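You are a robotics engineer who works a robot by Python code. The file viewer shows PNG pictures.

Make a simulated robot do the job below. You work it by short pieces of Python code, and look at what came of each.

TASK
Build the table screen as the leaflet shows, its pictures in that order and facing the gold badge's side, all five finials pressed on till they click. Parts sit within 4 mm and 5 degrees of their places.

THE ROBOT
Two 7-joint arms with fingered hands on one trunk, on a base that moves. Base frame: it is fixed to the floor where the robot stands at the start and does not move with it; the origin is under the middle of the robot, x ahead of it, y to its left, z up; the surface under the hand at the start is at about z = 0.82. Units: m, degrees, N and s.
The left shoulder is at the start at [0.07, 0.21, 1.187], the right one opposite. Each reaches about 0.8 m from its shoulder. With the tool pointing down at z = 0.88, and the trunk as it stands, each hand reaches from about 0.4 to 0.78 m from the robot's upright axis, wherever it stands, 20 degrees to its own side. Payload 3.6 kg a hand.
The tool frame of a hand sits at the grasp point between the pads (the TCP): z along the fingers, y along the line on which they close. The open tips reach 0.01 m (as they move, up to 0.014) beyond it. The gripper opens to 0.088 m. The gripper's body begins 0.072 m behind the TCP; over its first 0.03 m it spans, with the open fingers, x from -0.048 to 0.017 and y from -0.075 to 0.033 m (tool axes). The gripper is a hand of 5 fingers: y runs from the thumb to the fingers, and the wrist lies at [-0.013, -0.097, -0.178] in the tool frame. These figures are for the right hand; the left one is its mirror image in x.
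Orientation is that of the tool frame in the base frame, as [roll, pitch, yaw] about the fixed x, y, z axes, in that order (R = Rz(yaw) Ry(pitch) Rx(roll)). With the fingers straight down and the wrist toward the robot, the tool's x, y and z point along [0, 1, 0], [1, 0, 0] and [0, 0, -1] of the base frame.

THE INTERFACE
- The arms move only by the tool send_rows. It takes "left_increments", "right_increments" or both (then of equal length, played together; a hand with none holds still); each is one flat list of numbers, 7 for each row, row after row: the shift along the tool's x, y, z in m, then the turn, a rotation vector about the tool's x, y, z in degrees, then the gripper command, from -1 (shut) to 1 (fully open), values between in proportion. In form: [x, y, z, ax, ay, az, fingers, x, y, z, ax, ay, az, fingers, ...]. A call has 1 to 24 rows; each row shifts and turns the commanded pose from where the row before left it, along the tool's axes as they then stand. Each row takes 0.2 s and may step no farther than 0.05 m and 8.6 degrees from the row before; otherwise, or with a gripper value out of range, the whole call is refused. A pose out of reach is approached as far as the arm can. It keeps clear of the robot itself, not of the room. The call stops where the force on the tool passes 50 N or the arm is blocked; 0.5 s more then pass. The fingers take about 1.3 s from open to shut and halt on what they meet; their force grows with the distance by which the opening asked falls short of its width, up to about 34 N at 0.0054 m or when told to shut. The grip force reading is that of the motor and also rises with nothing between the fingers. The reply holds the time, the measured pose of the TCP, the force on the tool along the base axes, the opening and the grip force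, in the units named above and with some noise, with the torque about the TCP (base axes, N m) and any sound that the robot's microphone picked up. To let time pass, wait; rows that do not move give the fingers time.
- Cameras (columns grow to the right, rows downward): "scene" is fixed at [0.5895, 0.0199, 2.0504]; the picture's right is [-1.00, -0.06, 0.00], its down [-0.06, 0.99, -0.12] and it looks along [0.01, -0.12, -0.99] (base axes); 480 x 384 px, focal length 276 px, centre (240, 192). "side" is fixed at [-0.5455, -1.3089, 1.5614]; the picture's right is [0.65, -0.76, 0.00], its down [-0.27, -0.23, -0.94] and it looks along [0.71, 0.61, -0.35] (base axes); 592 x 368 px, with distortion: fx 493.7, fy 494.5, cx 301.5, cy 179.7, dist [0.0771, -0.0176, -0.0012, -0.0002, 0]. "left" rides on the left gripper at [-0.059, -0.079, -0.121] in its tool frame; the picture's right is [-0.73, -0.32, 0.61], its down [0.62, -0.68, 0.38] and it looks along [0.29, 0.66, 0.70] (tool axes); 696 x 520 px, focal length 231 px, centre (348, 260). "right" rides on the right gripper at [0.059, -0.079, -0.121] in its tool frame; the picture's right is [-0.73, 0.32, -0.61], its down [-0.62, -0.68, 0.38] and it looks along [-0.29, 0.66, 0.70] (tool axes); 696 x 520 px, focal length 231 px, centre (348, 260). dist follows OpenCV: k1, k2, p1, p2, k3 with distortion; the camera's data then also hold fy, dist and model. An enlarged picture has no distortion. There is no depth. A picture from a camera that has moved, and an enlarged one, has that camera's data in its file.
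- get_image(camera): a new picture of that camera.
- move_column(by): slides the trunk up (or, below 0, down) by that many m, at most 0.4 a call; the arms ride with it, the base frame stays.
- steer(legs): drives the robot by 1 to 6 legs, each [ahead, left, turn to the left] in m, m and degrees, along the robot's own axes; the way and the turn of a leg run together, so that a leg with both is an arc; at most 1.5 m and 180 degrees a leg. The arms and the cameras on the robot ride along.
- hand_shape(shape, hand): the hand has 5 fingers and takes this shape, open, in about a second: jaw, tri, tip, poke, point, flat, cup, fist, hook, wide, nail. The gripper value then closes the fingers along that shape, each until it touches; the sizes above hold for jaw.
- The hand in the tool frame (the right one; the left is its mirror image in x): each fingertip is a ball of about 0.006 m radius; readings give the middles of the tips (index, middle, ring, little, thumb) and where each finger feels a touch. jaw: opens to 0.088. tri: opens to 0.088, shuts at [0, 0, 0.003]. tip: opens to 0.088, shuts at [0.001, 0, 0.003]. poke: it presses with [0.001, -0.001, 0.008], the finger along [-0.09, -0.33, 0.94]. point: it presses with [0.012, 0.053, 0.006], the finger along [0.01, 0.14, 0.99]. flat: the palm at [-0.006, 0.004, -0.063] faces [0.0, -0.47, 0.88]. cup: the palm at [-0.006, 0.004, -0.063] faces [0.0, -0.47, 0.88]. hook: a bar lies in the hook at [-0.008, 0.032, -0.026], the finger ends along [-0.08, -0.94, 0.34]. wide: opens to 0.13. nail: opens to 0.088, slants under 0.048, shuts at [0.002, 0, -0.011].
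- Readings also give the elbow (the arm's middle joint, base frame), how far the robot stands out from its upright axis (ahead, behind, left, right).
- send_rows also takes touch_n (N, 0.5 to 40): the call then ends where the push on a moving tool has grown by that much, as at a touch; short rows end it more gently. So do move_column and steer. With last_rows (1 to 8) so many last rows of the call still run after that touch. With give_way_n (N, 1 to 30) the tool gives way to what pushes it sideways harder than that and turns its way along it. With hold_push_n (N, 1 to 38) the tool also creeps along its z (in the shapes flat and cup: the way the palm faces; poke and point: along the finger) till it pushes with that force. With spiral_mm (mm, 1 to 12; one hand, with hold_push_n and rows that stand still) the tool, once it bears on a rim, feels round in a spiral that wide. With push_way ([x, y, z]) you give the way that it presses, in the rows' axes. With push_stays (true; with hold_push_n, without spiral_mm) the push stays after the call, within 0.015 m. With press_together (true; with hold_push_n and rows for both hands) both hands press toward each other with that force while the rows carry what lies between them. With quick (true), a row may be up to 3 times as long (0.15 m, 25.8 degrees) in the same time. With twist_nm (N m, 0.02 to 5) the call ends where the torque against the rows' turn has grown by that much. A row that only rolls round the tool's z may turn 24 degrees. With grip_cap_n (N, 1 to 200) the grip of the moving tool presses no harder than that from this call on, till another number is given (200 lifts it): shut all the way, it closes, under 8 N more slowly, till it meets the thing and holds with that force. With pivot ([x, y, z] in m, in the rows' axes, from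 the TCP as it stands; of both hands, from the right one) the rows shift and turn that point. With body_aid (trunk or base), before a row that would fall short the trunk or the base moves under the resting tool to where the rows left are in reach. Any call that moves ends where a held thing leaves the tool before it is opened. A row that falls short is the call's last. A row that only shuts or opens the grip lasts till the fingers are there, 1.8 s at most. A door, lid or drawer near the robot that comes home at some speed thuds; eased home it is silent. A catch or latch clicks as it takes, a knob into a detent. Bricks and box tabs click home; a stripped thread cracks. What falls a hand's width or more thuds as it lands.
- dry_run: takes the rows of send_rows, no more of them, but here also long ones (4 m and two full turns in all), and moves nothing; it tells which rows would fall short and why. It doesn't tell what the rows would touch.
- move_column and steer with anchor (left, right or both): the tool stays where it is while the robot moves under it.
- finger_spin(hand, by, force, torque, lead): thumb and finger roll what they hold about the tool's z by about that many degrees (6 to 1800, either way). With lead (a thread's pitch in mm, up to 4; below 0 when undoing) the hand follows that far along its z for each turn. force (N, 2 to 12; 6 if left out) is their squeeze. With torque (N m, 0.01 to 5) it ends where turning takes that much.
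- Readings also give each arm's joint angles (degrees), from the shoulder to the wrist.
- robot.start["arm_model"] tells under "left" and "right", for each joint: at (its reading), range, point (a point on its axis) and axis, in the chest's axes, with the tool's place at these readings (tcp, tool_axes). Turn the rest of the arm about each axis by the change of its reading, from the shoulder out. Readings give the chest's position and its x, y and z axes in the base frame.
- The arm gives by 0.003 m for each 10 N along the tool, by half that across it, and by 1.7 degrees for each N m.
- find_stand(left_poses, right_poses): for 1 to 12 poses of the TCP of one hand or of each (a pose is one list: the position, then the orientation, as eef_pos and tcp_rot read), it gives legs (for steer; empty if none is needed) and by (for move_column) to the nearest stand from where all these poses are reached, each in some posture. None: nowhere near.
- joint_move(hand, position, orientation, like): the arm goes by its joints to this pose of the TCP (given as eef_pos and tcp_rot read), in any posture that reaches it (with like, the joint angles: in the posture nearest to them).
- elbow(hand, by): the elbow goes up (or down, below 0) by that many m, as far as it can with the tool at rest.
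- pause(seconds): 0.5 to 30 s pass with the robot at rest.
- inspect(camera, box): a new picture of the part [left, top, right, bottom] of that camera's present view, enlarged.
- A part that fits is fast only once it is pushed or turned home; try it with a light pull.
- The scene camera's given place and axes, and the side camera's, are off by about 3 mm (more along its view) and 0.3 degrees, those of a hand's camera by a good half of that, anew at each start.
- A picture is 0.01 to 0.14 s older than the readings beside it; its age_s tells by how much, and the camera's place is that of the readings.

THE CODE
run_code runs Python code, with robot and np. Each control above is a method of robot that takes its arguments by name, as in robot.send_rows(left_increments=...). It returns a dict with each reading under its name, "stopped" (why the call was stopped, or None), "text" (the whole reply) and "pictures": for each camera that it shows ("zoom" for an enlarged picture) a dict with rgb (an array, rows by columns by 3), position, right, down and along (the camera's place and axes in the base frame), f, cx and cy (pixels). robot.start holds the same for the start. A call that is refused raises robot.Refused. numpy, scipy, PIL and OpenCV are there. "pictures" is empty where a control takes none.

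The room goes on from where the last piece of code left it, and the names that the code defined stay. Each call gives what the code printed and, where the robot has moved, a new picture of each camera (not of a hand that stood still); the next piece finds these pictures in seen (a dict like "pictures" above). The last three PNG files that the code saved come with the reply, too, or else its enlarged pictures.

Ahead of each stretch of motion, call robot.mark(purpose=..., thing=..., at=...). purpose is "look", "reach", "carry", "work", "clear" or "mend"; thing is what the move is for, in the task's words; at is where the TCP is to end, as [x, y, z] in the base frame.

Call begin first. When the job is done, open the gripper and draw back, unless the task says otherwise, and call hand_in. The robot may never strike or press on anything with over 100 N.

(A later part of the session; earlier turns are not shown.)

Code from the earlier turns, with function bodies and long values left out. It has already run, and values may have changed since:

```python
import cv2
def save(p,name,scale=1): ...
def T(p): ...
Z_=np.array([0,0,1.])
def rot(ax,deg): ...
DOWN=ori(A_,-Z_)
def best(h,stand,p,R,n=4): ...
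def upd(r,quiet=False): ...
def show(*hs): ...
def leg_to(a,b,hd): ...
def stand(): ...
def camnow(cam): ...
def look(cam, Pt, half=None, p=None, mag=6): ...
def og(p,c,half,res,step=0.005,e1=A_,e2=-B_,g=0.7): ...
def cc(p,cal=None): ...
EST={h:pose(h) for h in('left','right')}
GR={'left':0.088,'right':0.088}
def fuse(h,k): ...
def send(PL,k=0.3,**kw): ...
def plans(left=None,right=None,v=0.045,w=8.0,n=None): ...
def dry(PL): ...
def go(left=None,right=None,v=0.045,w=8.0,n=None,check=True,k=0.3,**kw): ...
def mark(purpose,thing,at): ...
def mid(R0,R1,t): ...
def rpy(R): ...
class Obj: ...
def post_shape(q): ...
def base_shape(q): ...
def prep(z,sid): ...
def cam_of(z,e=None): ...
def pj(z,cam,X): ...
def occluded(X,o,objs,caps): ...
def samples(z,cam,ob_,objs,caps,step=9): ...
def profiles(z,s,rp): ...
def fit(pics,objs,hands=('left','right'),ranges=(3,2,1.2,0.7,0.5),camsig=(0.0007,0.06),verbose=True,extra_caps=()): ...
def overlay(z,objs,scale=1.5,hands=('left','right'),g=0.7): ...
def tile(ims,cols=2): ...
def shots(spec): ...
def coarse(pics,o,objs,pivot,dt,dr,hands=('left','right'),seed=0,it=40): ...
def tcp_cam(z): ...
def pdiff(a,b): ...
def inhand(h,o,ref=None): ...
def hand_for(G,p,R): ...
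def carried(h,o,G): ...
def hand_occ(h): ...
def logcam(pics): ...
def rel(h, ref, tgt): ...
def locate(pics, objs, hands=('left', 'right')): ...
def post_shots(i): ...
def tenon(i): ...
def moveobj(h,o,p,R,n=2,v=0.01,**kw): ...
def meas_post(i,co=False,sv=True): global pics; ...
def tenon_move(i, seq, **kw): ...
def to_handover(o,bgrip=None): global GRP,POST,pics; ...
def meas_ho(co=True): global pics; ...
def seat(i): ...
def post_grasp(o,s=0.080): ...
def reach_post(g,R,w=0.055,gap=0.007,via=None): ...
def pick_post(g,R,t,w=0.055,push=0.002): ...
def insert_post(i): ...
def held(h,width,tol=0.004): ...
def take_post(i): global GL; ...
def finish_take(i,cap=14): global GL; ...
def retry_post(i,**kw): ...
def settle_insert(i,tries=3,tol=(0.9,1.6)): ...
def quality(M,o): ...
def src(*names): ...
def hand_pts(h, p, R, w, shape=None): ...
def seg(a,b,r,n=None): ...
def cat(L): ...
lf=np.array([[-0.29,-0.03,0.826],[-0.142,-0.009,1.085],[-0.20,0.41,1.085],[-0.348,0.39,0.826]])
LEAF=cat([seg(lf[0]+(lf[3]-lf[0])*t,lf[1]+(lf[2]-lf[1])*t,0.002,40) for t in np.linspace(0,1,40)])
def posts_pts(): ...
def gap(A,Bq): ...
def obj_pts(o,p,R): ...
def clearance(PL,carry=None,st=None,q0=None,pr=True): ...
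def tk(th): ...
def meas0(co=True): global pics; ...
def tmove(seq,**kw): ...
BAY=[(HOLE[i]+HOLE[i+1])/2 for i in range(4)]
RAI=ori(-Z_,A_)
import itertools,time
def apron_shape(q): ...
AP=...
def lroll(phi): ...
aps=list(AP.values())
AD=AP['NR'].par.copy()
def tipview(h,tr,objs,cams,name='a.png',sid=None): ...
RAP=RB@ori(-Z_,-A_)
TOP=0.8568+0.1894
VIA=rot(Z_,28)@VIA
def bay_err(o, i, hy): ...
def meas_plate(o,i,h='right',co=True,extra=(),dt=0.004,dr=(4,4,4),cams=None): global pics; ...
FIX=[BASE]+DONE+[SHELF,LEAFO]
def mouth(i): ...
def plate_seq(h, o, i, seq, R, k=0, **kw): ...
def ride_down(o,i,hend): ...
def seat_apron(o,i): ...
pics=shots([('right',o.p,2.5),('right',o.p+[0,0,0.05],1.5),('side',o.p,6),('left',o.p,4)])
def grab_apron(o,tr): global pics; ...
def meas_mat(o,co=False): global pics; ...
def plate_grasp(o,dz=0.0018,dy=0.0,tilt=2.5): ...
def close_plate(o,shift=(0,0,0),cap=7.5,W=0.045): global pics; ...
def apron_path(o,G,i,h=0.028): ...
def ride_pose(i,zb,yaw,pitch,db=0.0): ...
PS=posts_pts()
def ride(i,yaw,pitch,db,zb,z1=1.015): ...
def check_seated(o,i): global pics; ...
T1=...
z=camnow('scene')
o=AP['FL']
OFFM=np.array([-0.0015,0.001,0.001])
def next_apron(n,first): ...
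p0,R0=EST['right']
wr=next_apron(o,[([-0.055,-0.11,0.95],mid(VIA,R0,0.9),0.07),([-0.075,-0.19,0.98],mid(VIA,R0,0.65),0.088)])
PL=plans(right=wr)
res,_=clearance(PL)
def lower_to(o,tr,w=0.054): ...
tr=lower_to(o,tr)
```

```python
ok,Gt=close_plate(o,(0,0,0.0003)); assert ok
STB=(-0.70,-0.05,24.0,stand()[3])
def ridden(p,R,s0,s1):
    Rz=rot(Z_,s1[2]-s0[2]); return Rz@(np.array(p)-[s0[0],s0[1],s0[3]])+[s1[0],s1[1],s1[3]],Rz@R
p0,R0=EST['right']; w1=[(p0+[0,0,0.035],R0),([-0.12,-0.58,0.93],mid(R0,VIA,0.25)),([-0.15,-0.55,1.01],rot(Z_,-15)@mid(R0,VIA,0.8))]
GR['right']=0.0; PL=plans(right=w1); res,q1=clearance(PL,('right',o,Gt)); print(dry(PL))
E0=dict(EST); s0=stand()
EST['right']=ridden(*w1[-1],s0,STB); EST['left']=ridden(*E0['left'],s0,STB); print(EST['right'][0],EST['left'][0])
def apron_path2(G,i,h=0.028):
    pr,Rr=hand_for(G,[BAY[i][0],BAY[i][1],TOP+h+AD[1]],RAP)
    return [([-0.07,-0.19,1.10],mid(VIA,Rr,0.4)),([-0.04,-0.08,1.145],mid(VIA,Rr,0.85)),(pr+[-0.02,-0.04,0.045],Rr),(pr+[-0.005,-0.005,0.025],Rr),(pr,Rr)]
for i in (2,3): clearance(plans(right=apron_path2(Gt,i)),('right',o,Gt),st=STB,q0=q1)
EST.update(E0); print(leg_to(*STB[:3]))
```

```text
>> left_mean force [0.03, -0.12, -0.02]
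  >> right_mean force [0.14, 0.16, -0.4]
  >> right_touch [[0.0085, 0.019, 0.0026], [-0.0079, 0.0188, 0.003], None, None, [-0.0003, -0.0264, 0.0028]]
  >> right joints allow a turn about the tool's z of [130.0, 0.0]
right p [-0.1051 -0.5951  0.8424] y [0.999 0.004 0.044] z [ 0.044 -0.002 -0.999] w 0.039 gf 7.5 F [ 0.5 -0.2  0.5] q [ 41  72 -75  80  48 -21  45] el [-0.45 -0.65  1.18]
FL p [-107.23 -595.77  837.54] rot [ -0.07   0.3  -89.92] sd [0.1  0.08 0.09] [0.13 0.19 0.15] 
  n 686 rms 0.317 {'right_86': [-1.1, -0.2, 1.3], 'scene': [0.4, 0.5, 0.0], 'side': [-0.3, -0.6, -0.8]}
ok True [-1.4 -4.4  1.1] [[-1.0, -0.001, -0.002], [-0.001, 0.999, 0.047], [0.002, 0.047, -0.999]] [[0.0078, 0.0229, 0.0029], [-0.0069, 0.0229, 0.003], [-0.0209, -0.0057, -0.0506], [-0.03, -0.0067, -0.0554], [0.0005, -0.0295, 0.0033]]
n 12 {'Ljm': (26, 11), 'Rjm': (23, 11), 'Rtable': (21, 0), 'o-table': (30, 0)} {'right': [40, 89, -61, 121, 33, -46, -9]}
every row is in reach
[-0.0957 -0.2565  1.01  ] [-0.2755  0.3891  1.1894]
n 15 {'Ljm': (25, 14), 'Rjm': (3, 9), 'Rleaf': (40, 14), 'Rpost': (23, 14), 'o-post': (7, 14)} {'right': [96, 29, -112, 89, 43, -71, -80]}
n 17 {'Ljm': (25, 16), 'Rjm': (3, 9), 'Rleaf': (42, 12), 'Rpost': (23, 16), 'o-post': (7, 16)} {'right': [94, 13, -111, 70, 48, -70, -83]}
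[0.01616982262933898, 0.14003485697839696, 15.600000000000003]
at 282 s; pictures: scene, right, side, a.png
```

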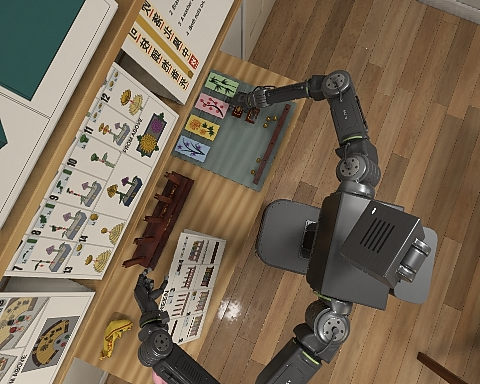

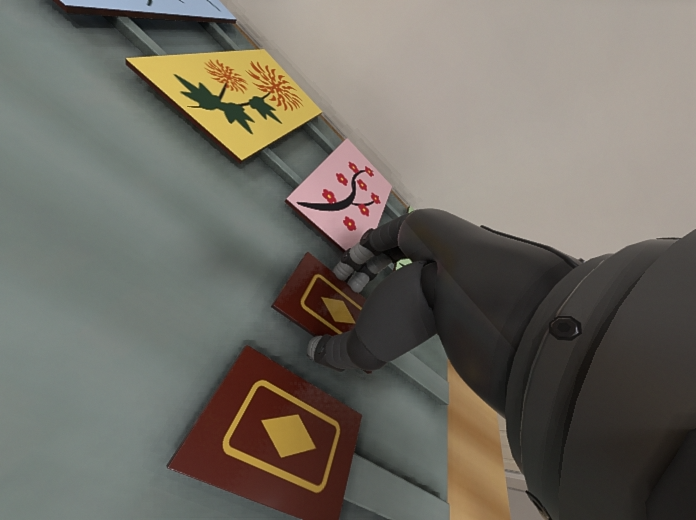

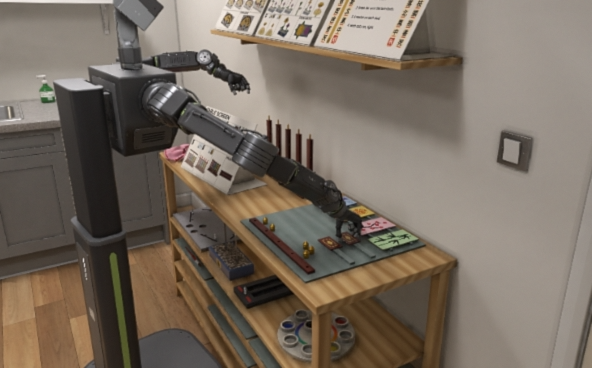

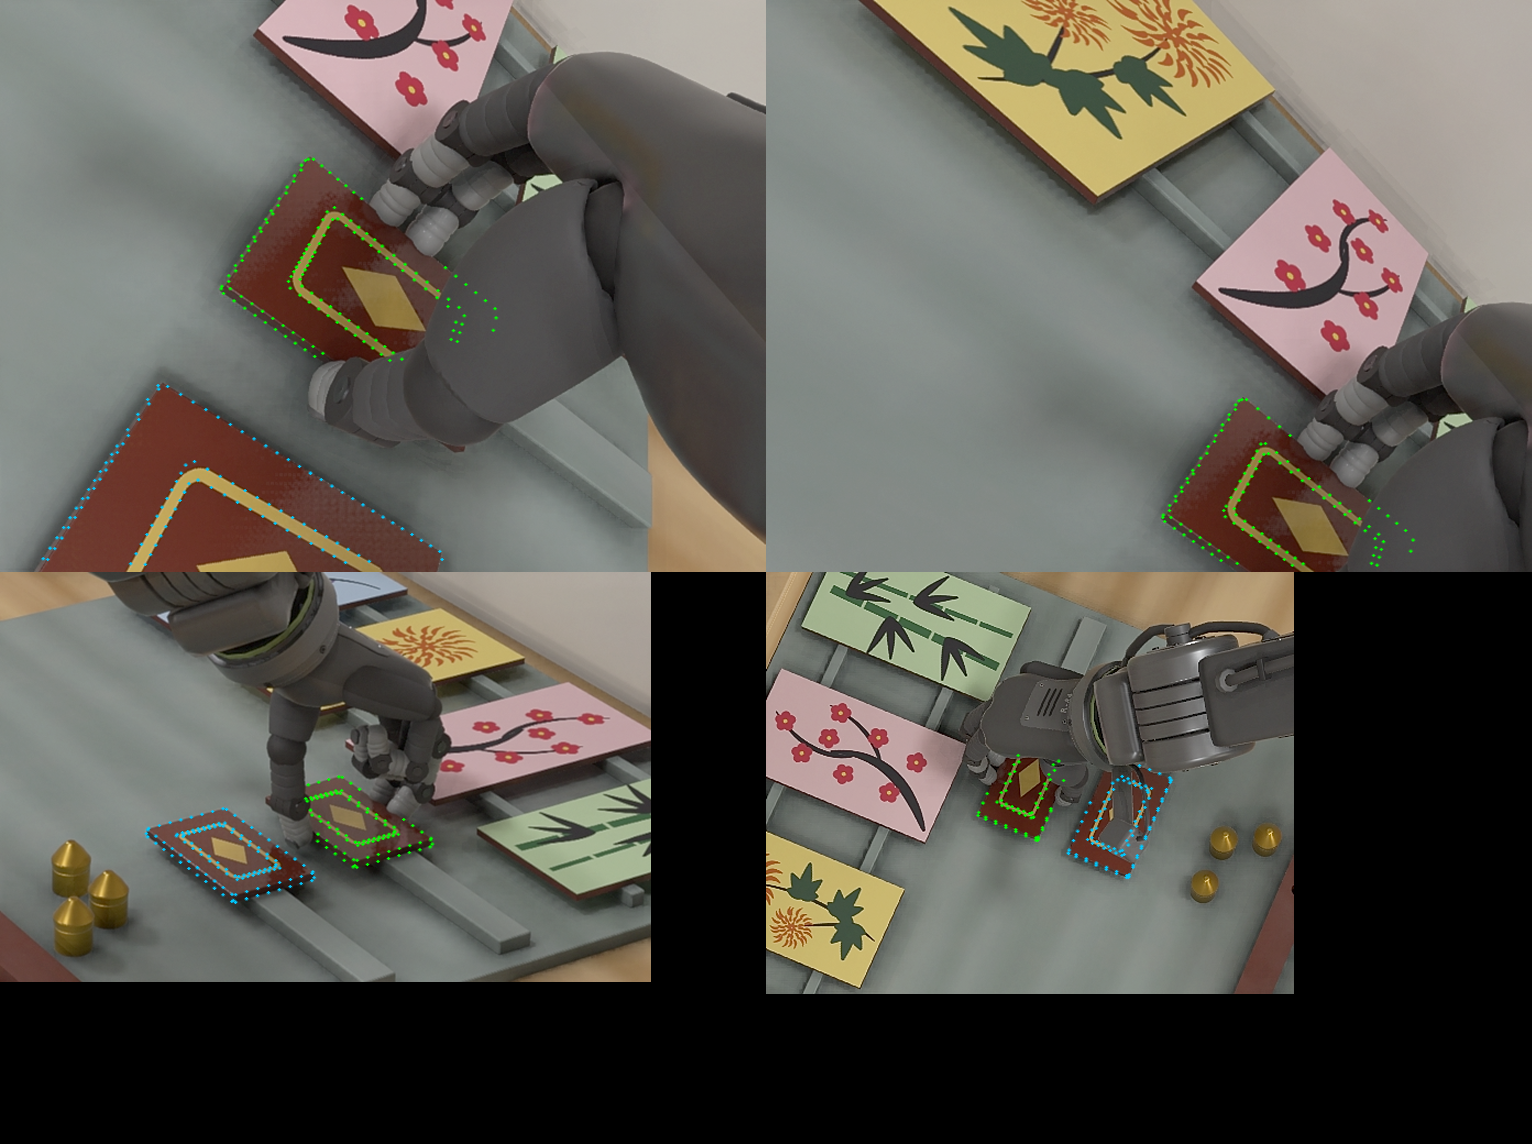

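```python
def apron_path2(G,i,h=0.028):
    pr,Rr=hand_for(G,[BAY[i][0],BAY[i][1],TOP+h+AD[1]],RAP)
    return [([-0.07,-0.19,1.10],rot(Z_,12)@mid(VIA,Rr,0.4)),([-0.04,-0.08,1.145],rot(Z_,15)@mid(VIA,Rr,0.85)),(pr+[-0.02,-0.04,0.045],rot(Z_,4)@Rr),(pr+[-0.005,-0.005,0.025],Rr),(pr,Rr)]
def drive(a,b,hd):
    s0=stand(); r=upd(robot.steer(legs=[leg_to(a,b,hd)])); s1=stand(); print('stand',np.round(s1,4))
    for h in('left','right'):
        EST[h]=ridden(*EST[h],s0,(s1[0],s1[1],s1[2],s0[3])); fuse(h,0.6)
    return r
mark('carry','apron',[0,BAY[2][1],1.097]); go(right=w1); drive(*STB[:3]); show()
wr=apron_path2(Gt,2); res,_=clearance(plans(right=wr),('right',o,Gt)); assert res['o-post'][0]>0.004
go(right=wr); show('right'); carried('right',o,Gt); meas_plate(o,2,dt=0.006)
```

```text
>> right_touch [[0.0065, 0.0207, 0.0032], [-0.0077, 0.0184, 0.0021], None, None, [0.0001, -0.0264, 0.0033]]
  >> right joints allow a turn about the tool's z of [60.0, -60.0]
  >> right_touch [[0.007, 0.0199, 0.0031], [-0.0073, 0.0193, 0.0034], None, None, [-0.0003, -0.0263, 0.0026]]
stand [-0.7033 -0.0485 24.5     1.271 ]
left off plan by [ 6.1 -3.4 -1.3] [-0.28 -0.04 -0.52]
right off plan by [ 0.4 -4.6  0.8] [-0.07 -0.24 -0.49]
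left p [-0.2765  0.3909  1.1881] y [0.964 0.267 0.   ] z [ 0.19  -0.686 -0.702] w 0.0439 gf 0.0 F [ 0.  -0.6 -0.2] q [ 94  66 -90  94 122 -45  23] el [-0.7   0.48  1.29]
right p [-0.0965 -0.2545  1.0112] y [ 0.348  0.887 -0.304] z [ 0.621 -0.461 -0.634] w 0.0389 gf 7.5 F [ 0.4 -1.1  0.4] q [ 50  90 -72 123  31 -45  -7] el [-0.4  -0.48  1.26]
n 16 {'Ljm': (25, 15), 'Rjm': (6, 13), 'Rleaf': (40, 15), 'Rpost': (23, 15), 'o-post': (7, 15)} {'right': [94, 31, -110, 89, 42, -72, -82]}
  >> right_touch [[0.0077, 0.0202, 0.0039], [-0.0076, 0.0202, 0.0027], None, None, [0.0001, -0.0256, 0.0029]]
  >> right joints allow a turn about the tool's z of [280.0, -50.0]
right p [-0.0019  0.0399  1.0916] y [-0.049  0.002 -0.999] z [ 0.999  0.004 -0.049] w 0.0379 gf 7.7 F [ 0.2 -0.2 -0.9] q [  91   33 -104   92   38  -76  -84] el [-0.24 -0.23  1.27]
(array([ 0.0019,  0.0009, -0.0009,  1.3569, -0.5659,  1.563 ]), np.float64(-2798.7))
FL p [   0.61   43.82 1095.55] rot [-67.45 -71.18  69.48] sd [0.08 0.07 0.09] [0.12 0.16 0.12] 
  n 3121 rms 0.365 {'left_87': [-0.1, 0.2, -1.2], 'right_87': [1.1, 1.4, 0.1], 'scene': [-0.3, -0.2, 0.2], 'side': [-0.1, -0.4, -0.1]}
bay [[ 2.93  0.66 25.7 ]
 [ 0.9   0.56 27.58]] -0.06 [[0.0077, 0.0202, 0.0039], [-0.0076, 0.0202, 0.0027], None, None, [0.0001, -0.0256, 0.0029]]
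at 291 s; pictures: scene, right, left, side, b.png
```

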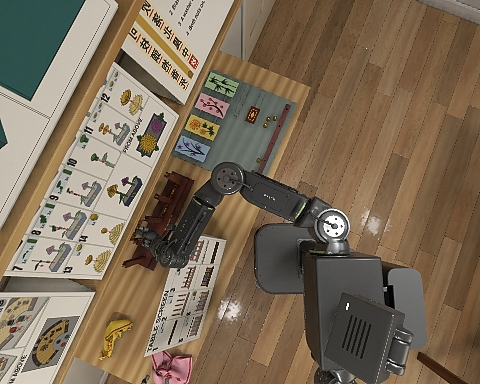

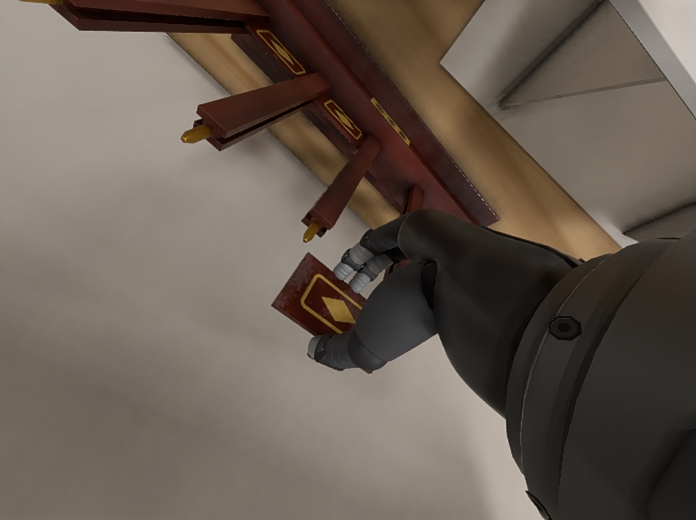

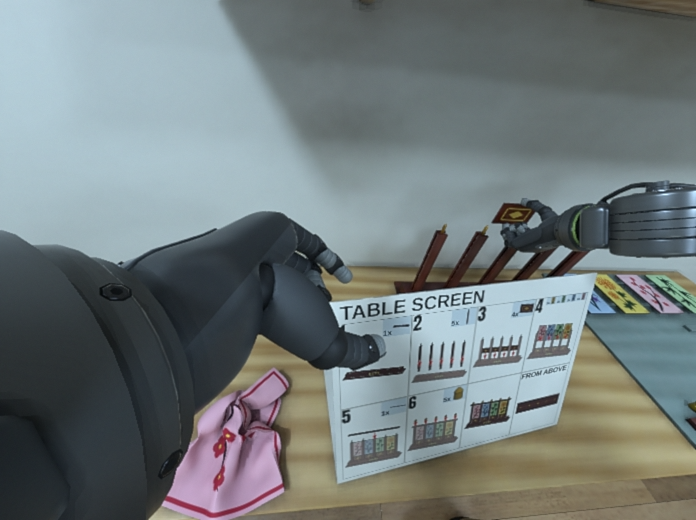

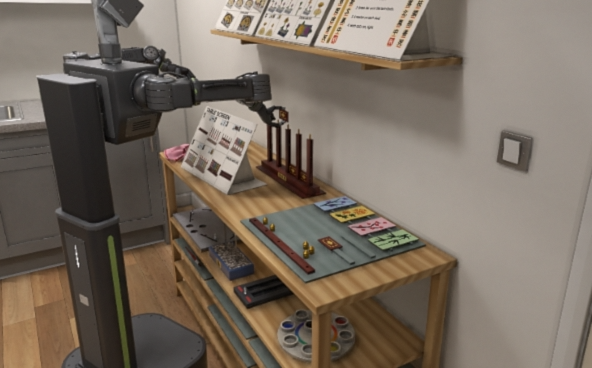

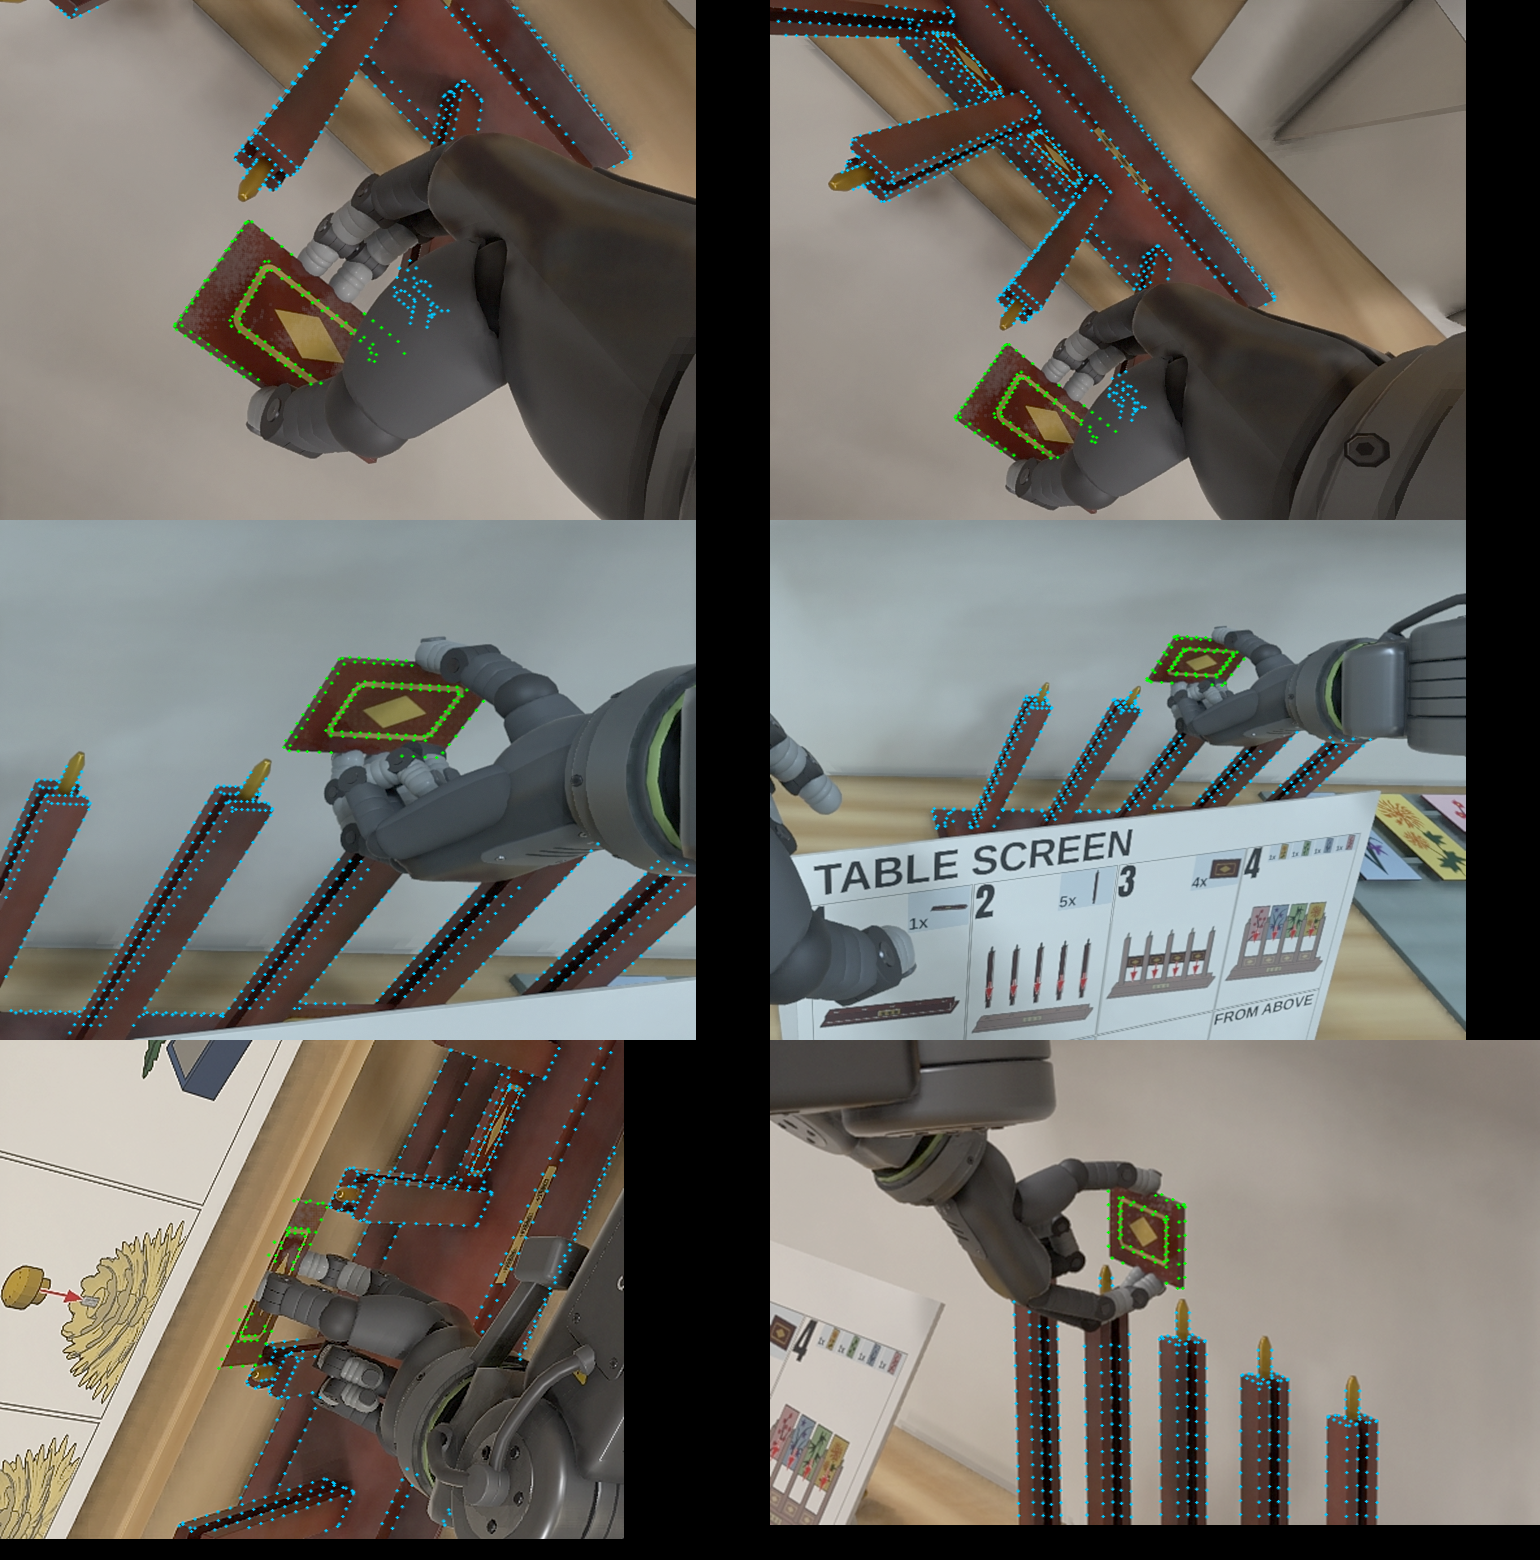

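```python
mark('work','apron',EST['right'][0]-[0,0,0.04])
plate_seq('right',o,2,[23,14,7,2.8,2.8],RAP); meas_plate(o,2,dt=0.002,dr=(2,2,2))
zl=prep(look('left',[-0.2,0.08,0.96],mag=3),pics[2]['sid']); zs=prep(look('side',lf[1]+[0,0.05,0],mag=6),'side'); zc=prep(look('scene',lf[1]+[0,0.1,0],mag=4),'scene')
ims=[]
for z in (zl,zs,zc):
    im=cv2.resize(z['rgb'],None,fx=1.3,fy=1.3,interpolation=cv2.INTER_CUBIC); uv,_=pj(z,cam_of(z),np.r_[np.linspace(lf[0],lf[1],30),np.linspace(lf[1],lf[2],40)])
    for u in uv: cv2.circle(im,tuple(int(round(t*8)) for t in u*1.3-0.5),10,(255,0,0),-1,cv2.LINE_AA,3)
    ims.append(im)
z2=look('left',[-0.255,0.09,0.9],mag=7); ims.append(cv2.resize(z2['rgb'],None,fx=1.3,fy=1.3,interpolation=cv2.INTER_CUBIC))
save(tile(ims),'a.png')
```

```text
>> right_touch [[0.0081, 0.0194, 0.0044], [-0.0077, 0.0207, 0.0027], None, None, [-0.0002, -0.0253, 0.0039]]
  >> right joints allow a turn about the tool's z of [270.0, -40.0]
(array([ 0.0001,  0.0008,  0.0007,  0.1705, -0.2675, -0.1993]), np.float64(-2611.4))
FL p [  -1.21   44.51 1072.56] rot [-69.   -69.15  69.34] sd [0.07 0.06 0.09] [0.13 0.16 0.12] 
  n 2950 rms 0.363 {'left_88': [-0.2, -0.0, -1.0], 'right_88': [0.2, 2.2, 1.4], 'scene': [-0.3, -0.3, 0.2], 'side': [-0.1, -0.3, -0.1]}
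bay [[-0.08  0.82  3.56]
 [ 0.11  0.78  3.73]] 0.24 [[0.0081, 0.0194, 0.0044], [-0.0077, 0.0207, 0.0027], None, None, [-0.0002, -0.0253, 0.0039]]
at 292 s; pictures: scene, right, side, b.png, a.png
```

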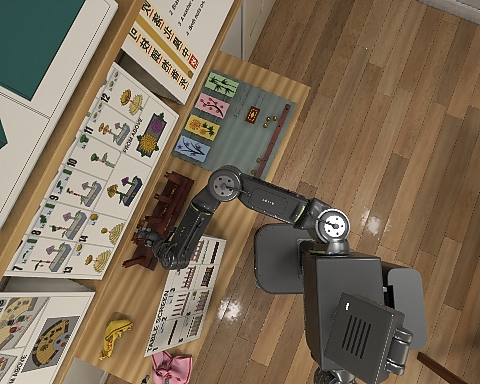

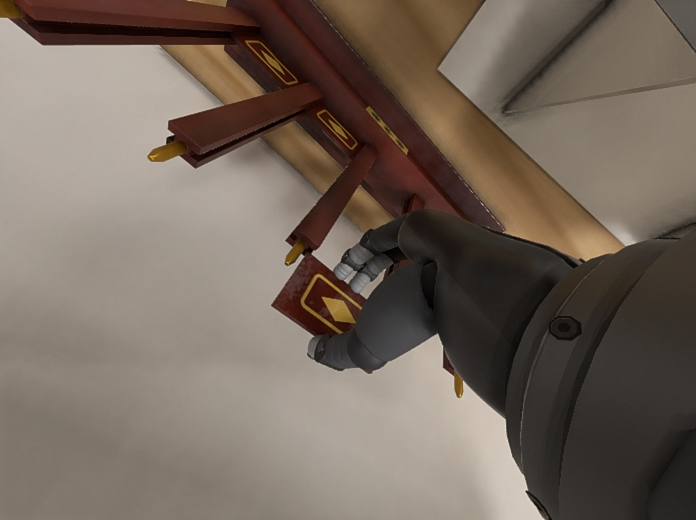

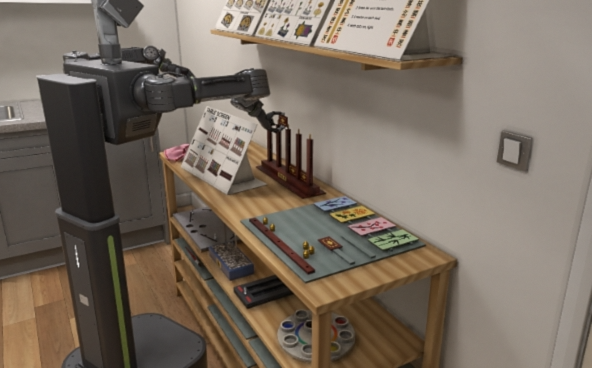

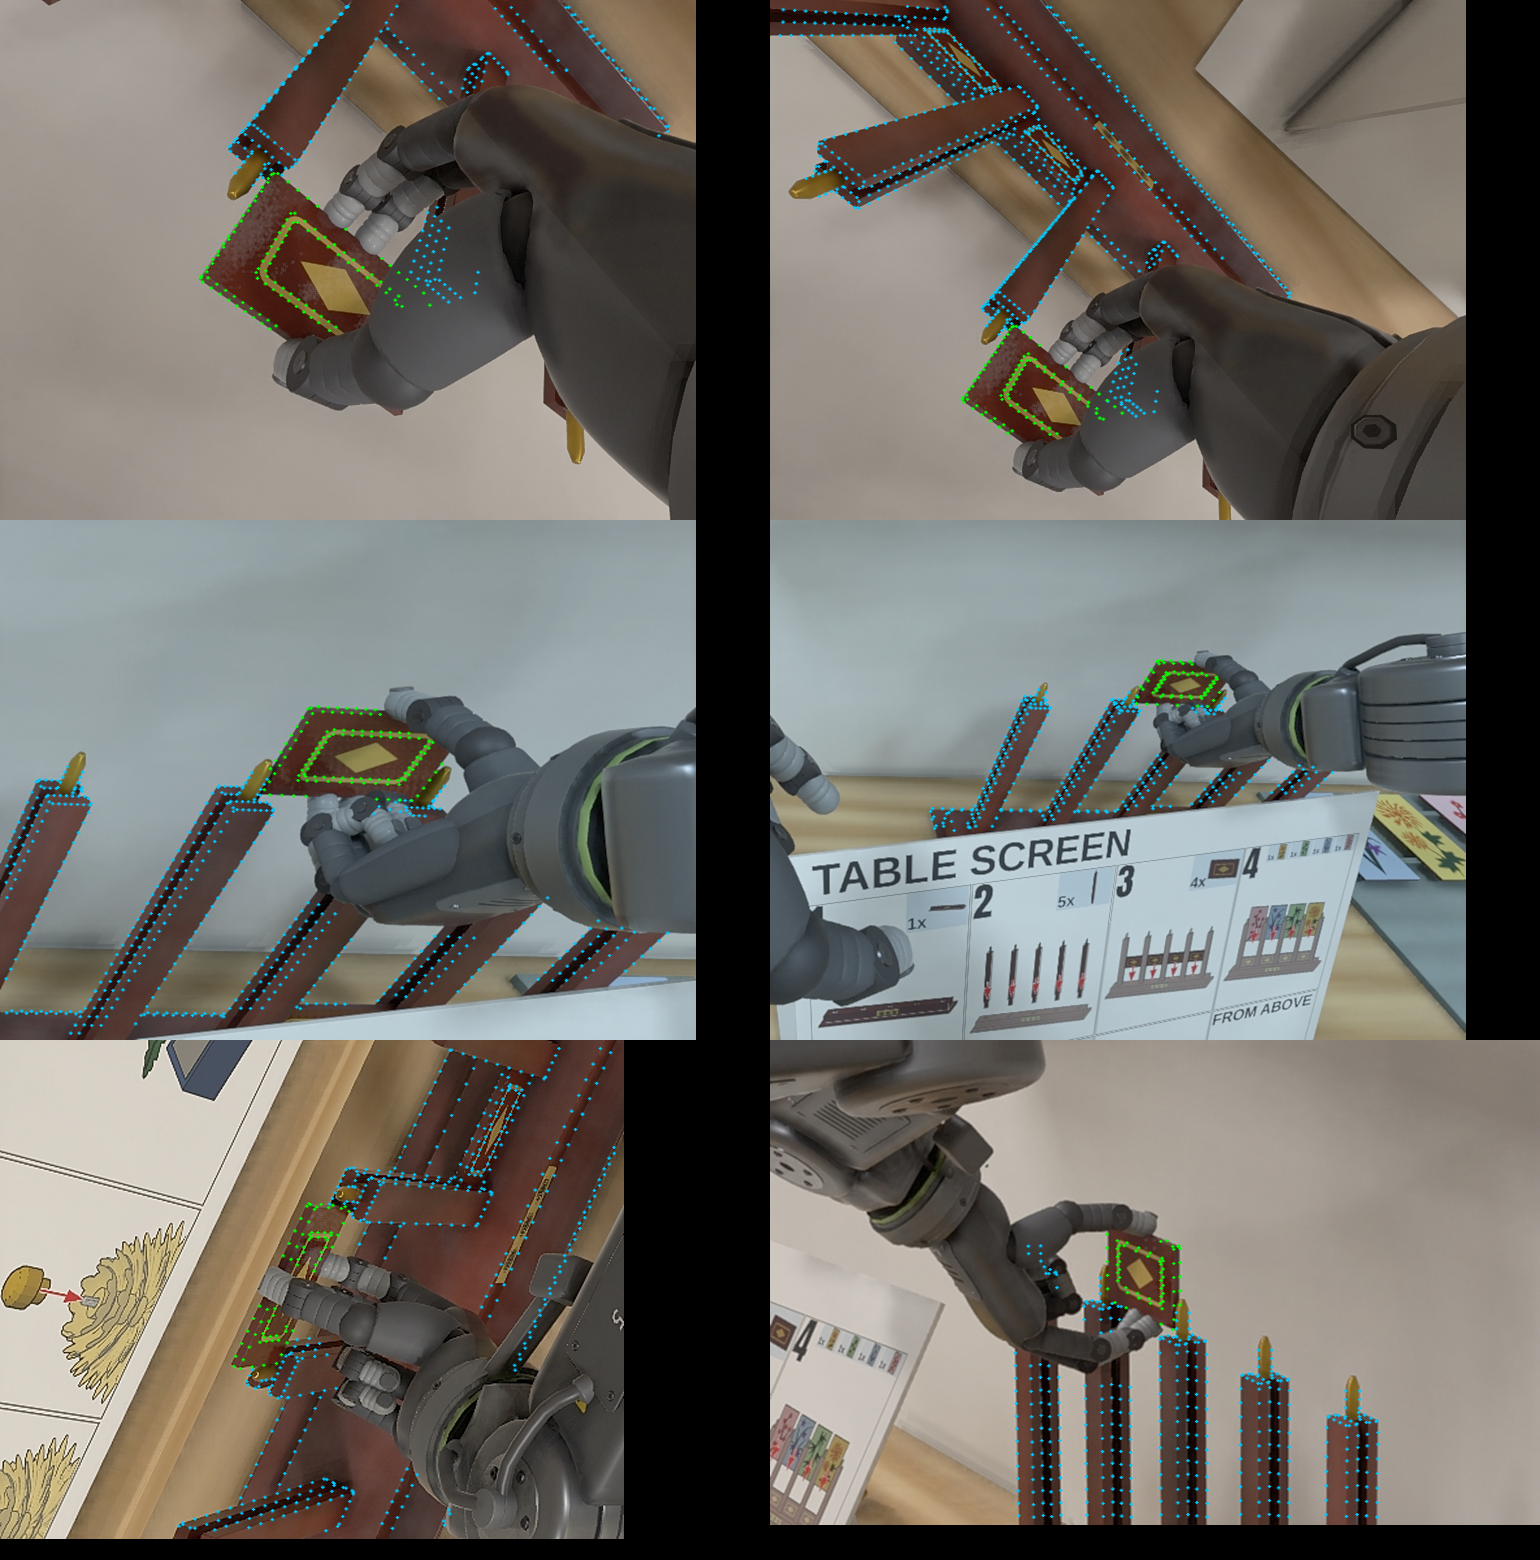

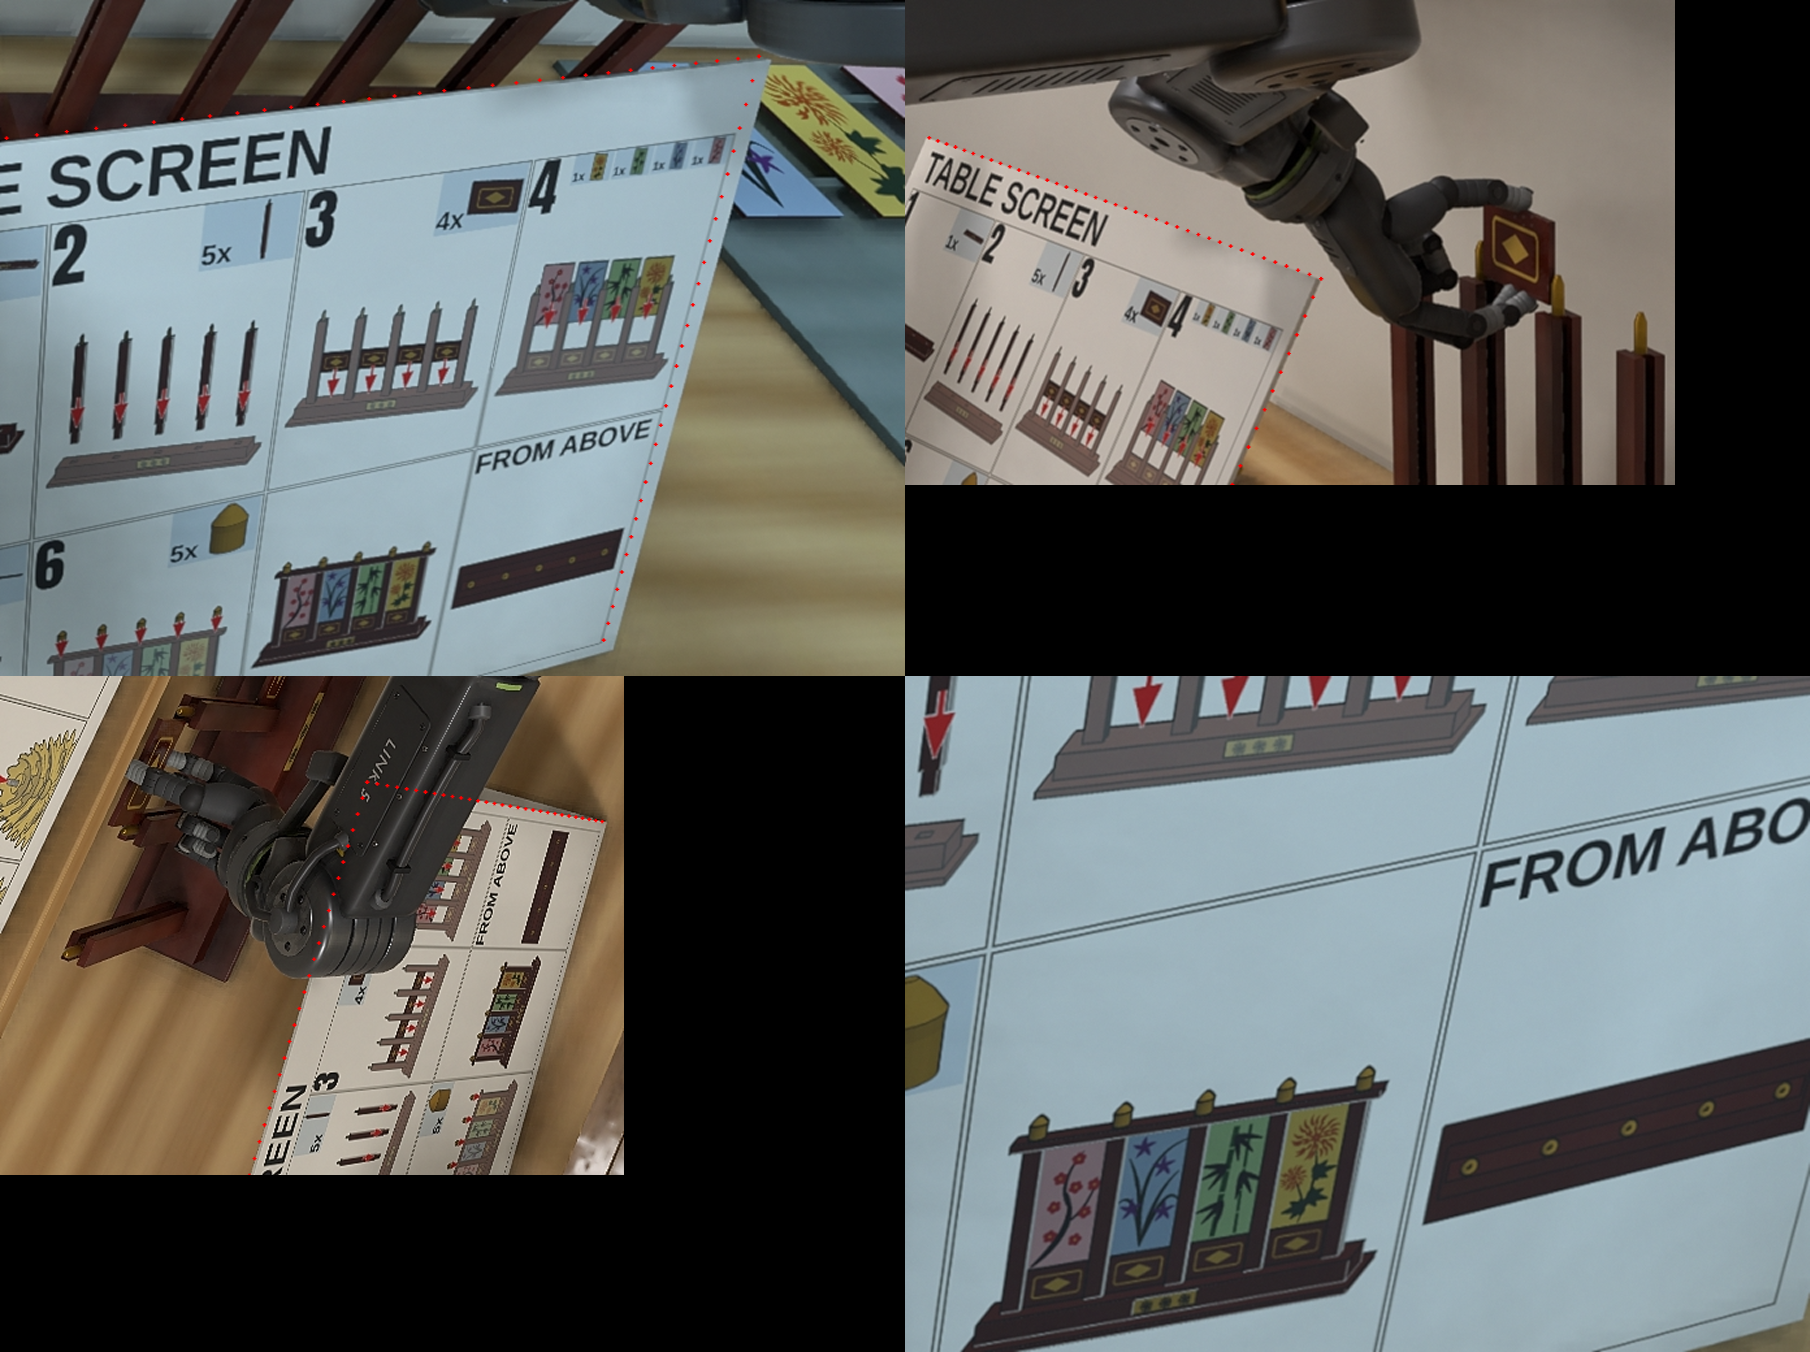

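```python
r=plate_seq('right',o,2,[2.0,0.8,-0.8,-3,-7,-11],RAP,touch_n=3); show('right'); meas_plate(o,2,dt=0.003,dr=(2,2,2))
e,t=bay_err(o,2,o.par[1]); assert e[:,2].max()<-7
PL,res=ride(2,15,30,0.0,0.945,z1=1.005)
print([(round(gap(hand_pts('right',*x),LEAF)*1000),round(gap(hand_pts('right',*x),PS)*1000)) for x in PL['right']])
```

```text
>> right_touch [[0.0074, 0.0194, 0.0039], [-0.0078, 0.0204, 0.0025], None, None, [0.0001, -0.0255, 0.0024]]
  >> right joints allow a turn about the tool's z of [270.0, -40.0]
right p [-0.005   0.0405  1.0547] y [-0.048 -0.027 -0.999] z [ 0.999 -0.024 -0.047] w 0.0379 gf 7.3 F [ 0.5  0.1 -0.2] q [  92   29 -113   88   39  -73  -77] el [-0.24 -0.21  1.27]
(array([ 0.0008, -0.0002,  0.0002, -0.5059, -0.5171, -0.1403]), np.float64(-2401.2))
FL p [  -0.5    43.62 1058.07] rot [-69.44 -69.09  69.74] sd [0.07 0.06 0.08] [0.14 0.16 0.12] 
  n 2796 rms 0.36 {'left_89': [-0.1, -0.0, -0.8], 'right_89': [0.9, 1.7, 0.6], 'scene': [-0.3, -0.2, 0.1], 'side': [-0.1, -0.3, -0.1]}
bay [[  0.76  -0.28 -10.58]
 [  0.8   -0.32 -11.12]] 0.09 [[0.0074, 0.0194, 0.0039], [-0.0078, 0.0204, 0.0025], None, None, [0.0001, -0.0255, 0.0024]]
n 12 {'Ljm': (25, 11), 'Rjm': (9, 0), 'Rleaf': (3, 0), 'Rpost': (14, 0)} {'right': [81, 28, -99, 65, 69, -60, -125]}
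every row is in reach
[(3, 14), (8, 14), (18, 14), (27, 15), (36, 15), (44, 15), (51, 15), (56, 15), (51, 15), (37, 15), (23, 15), (16, 15)]
at 294 s; pictures: scene, right, side, b.png
```

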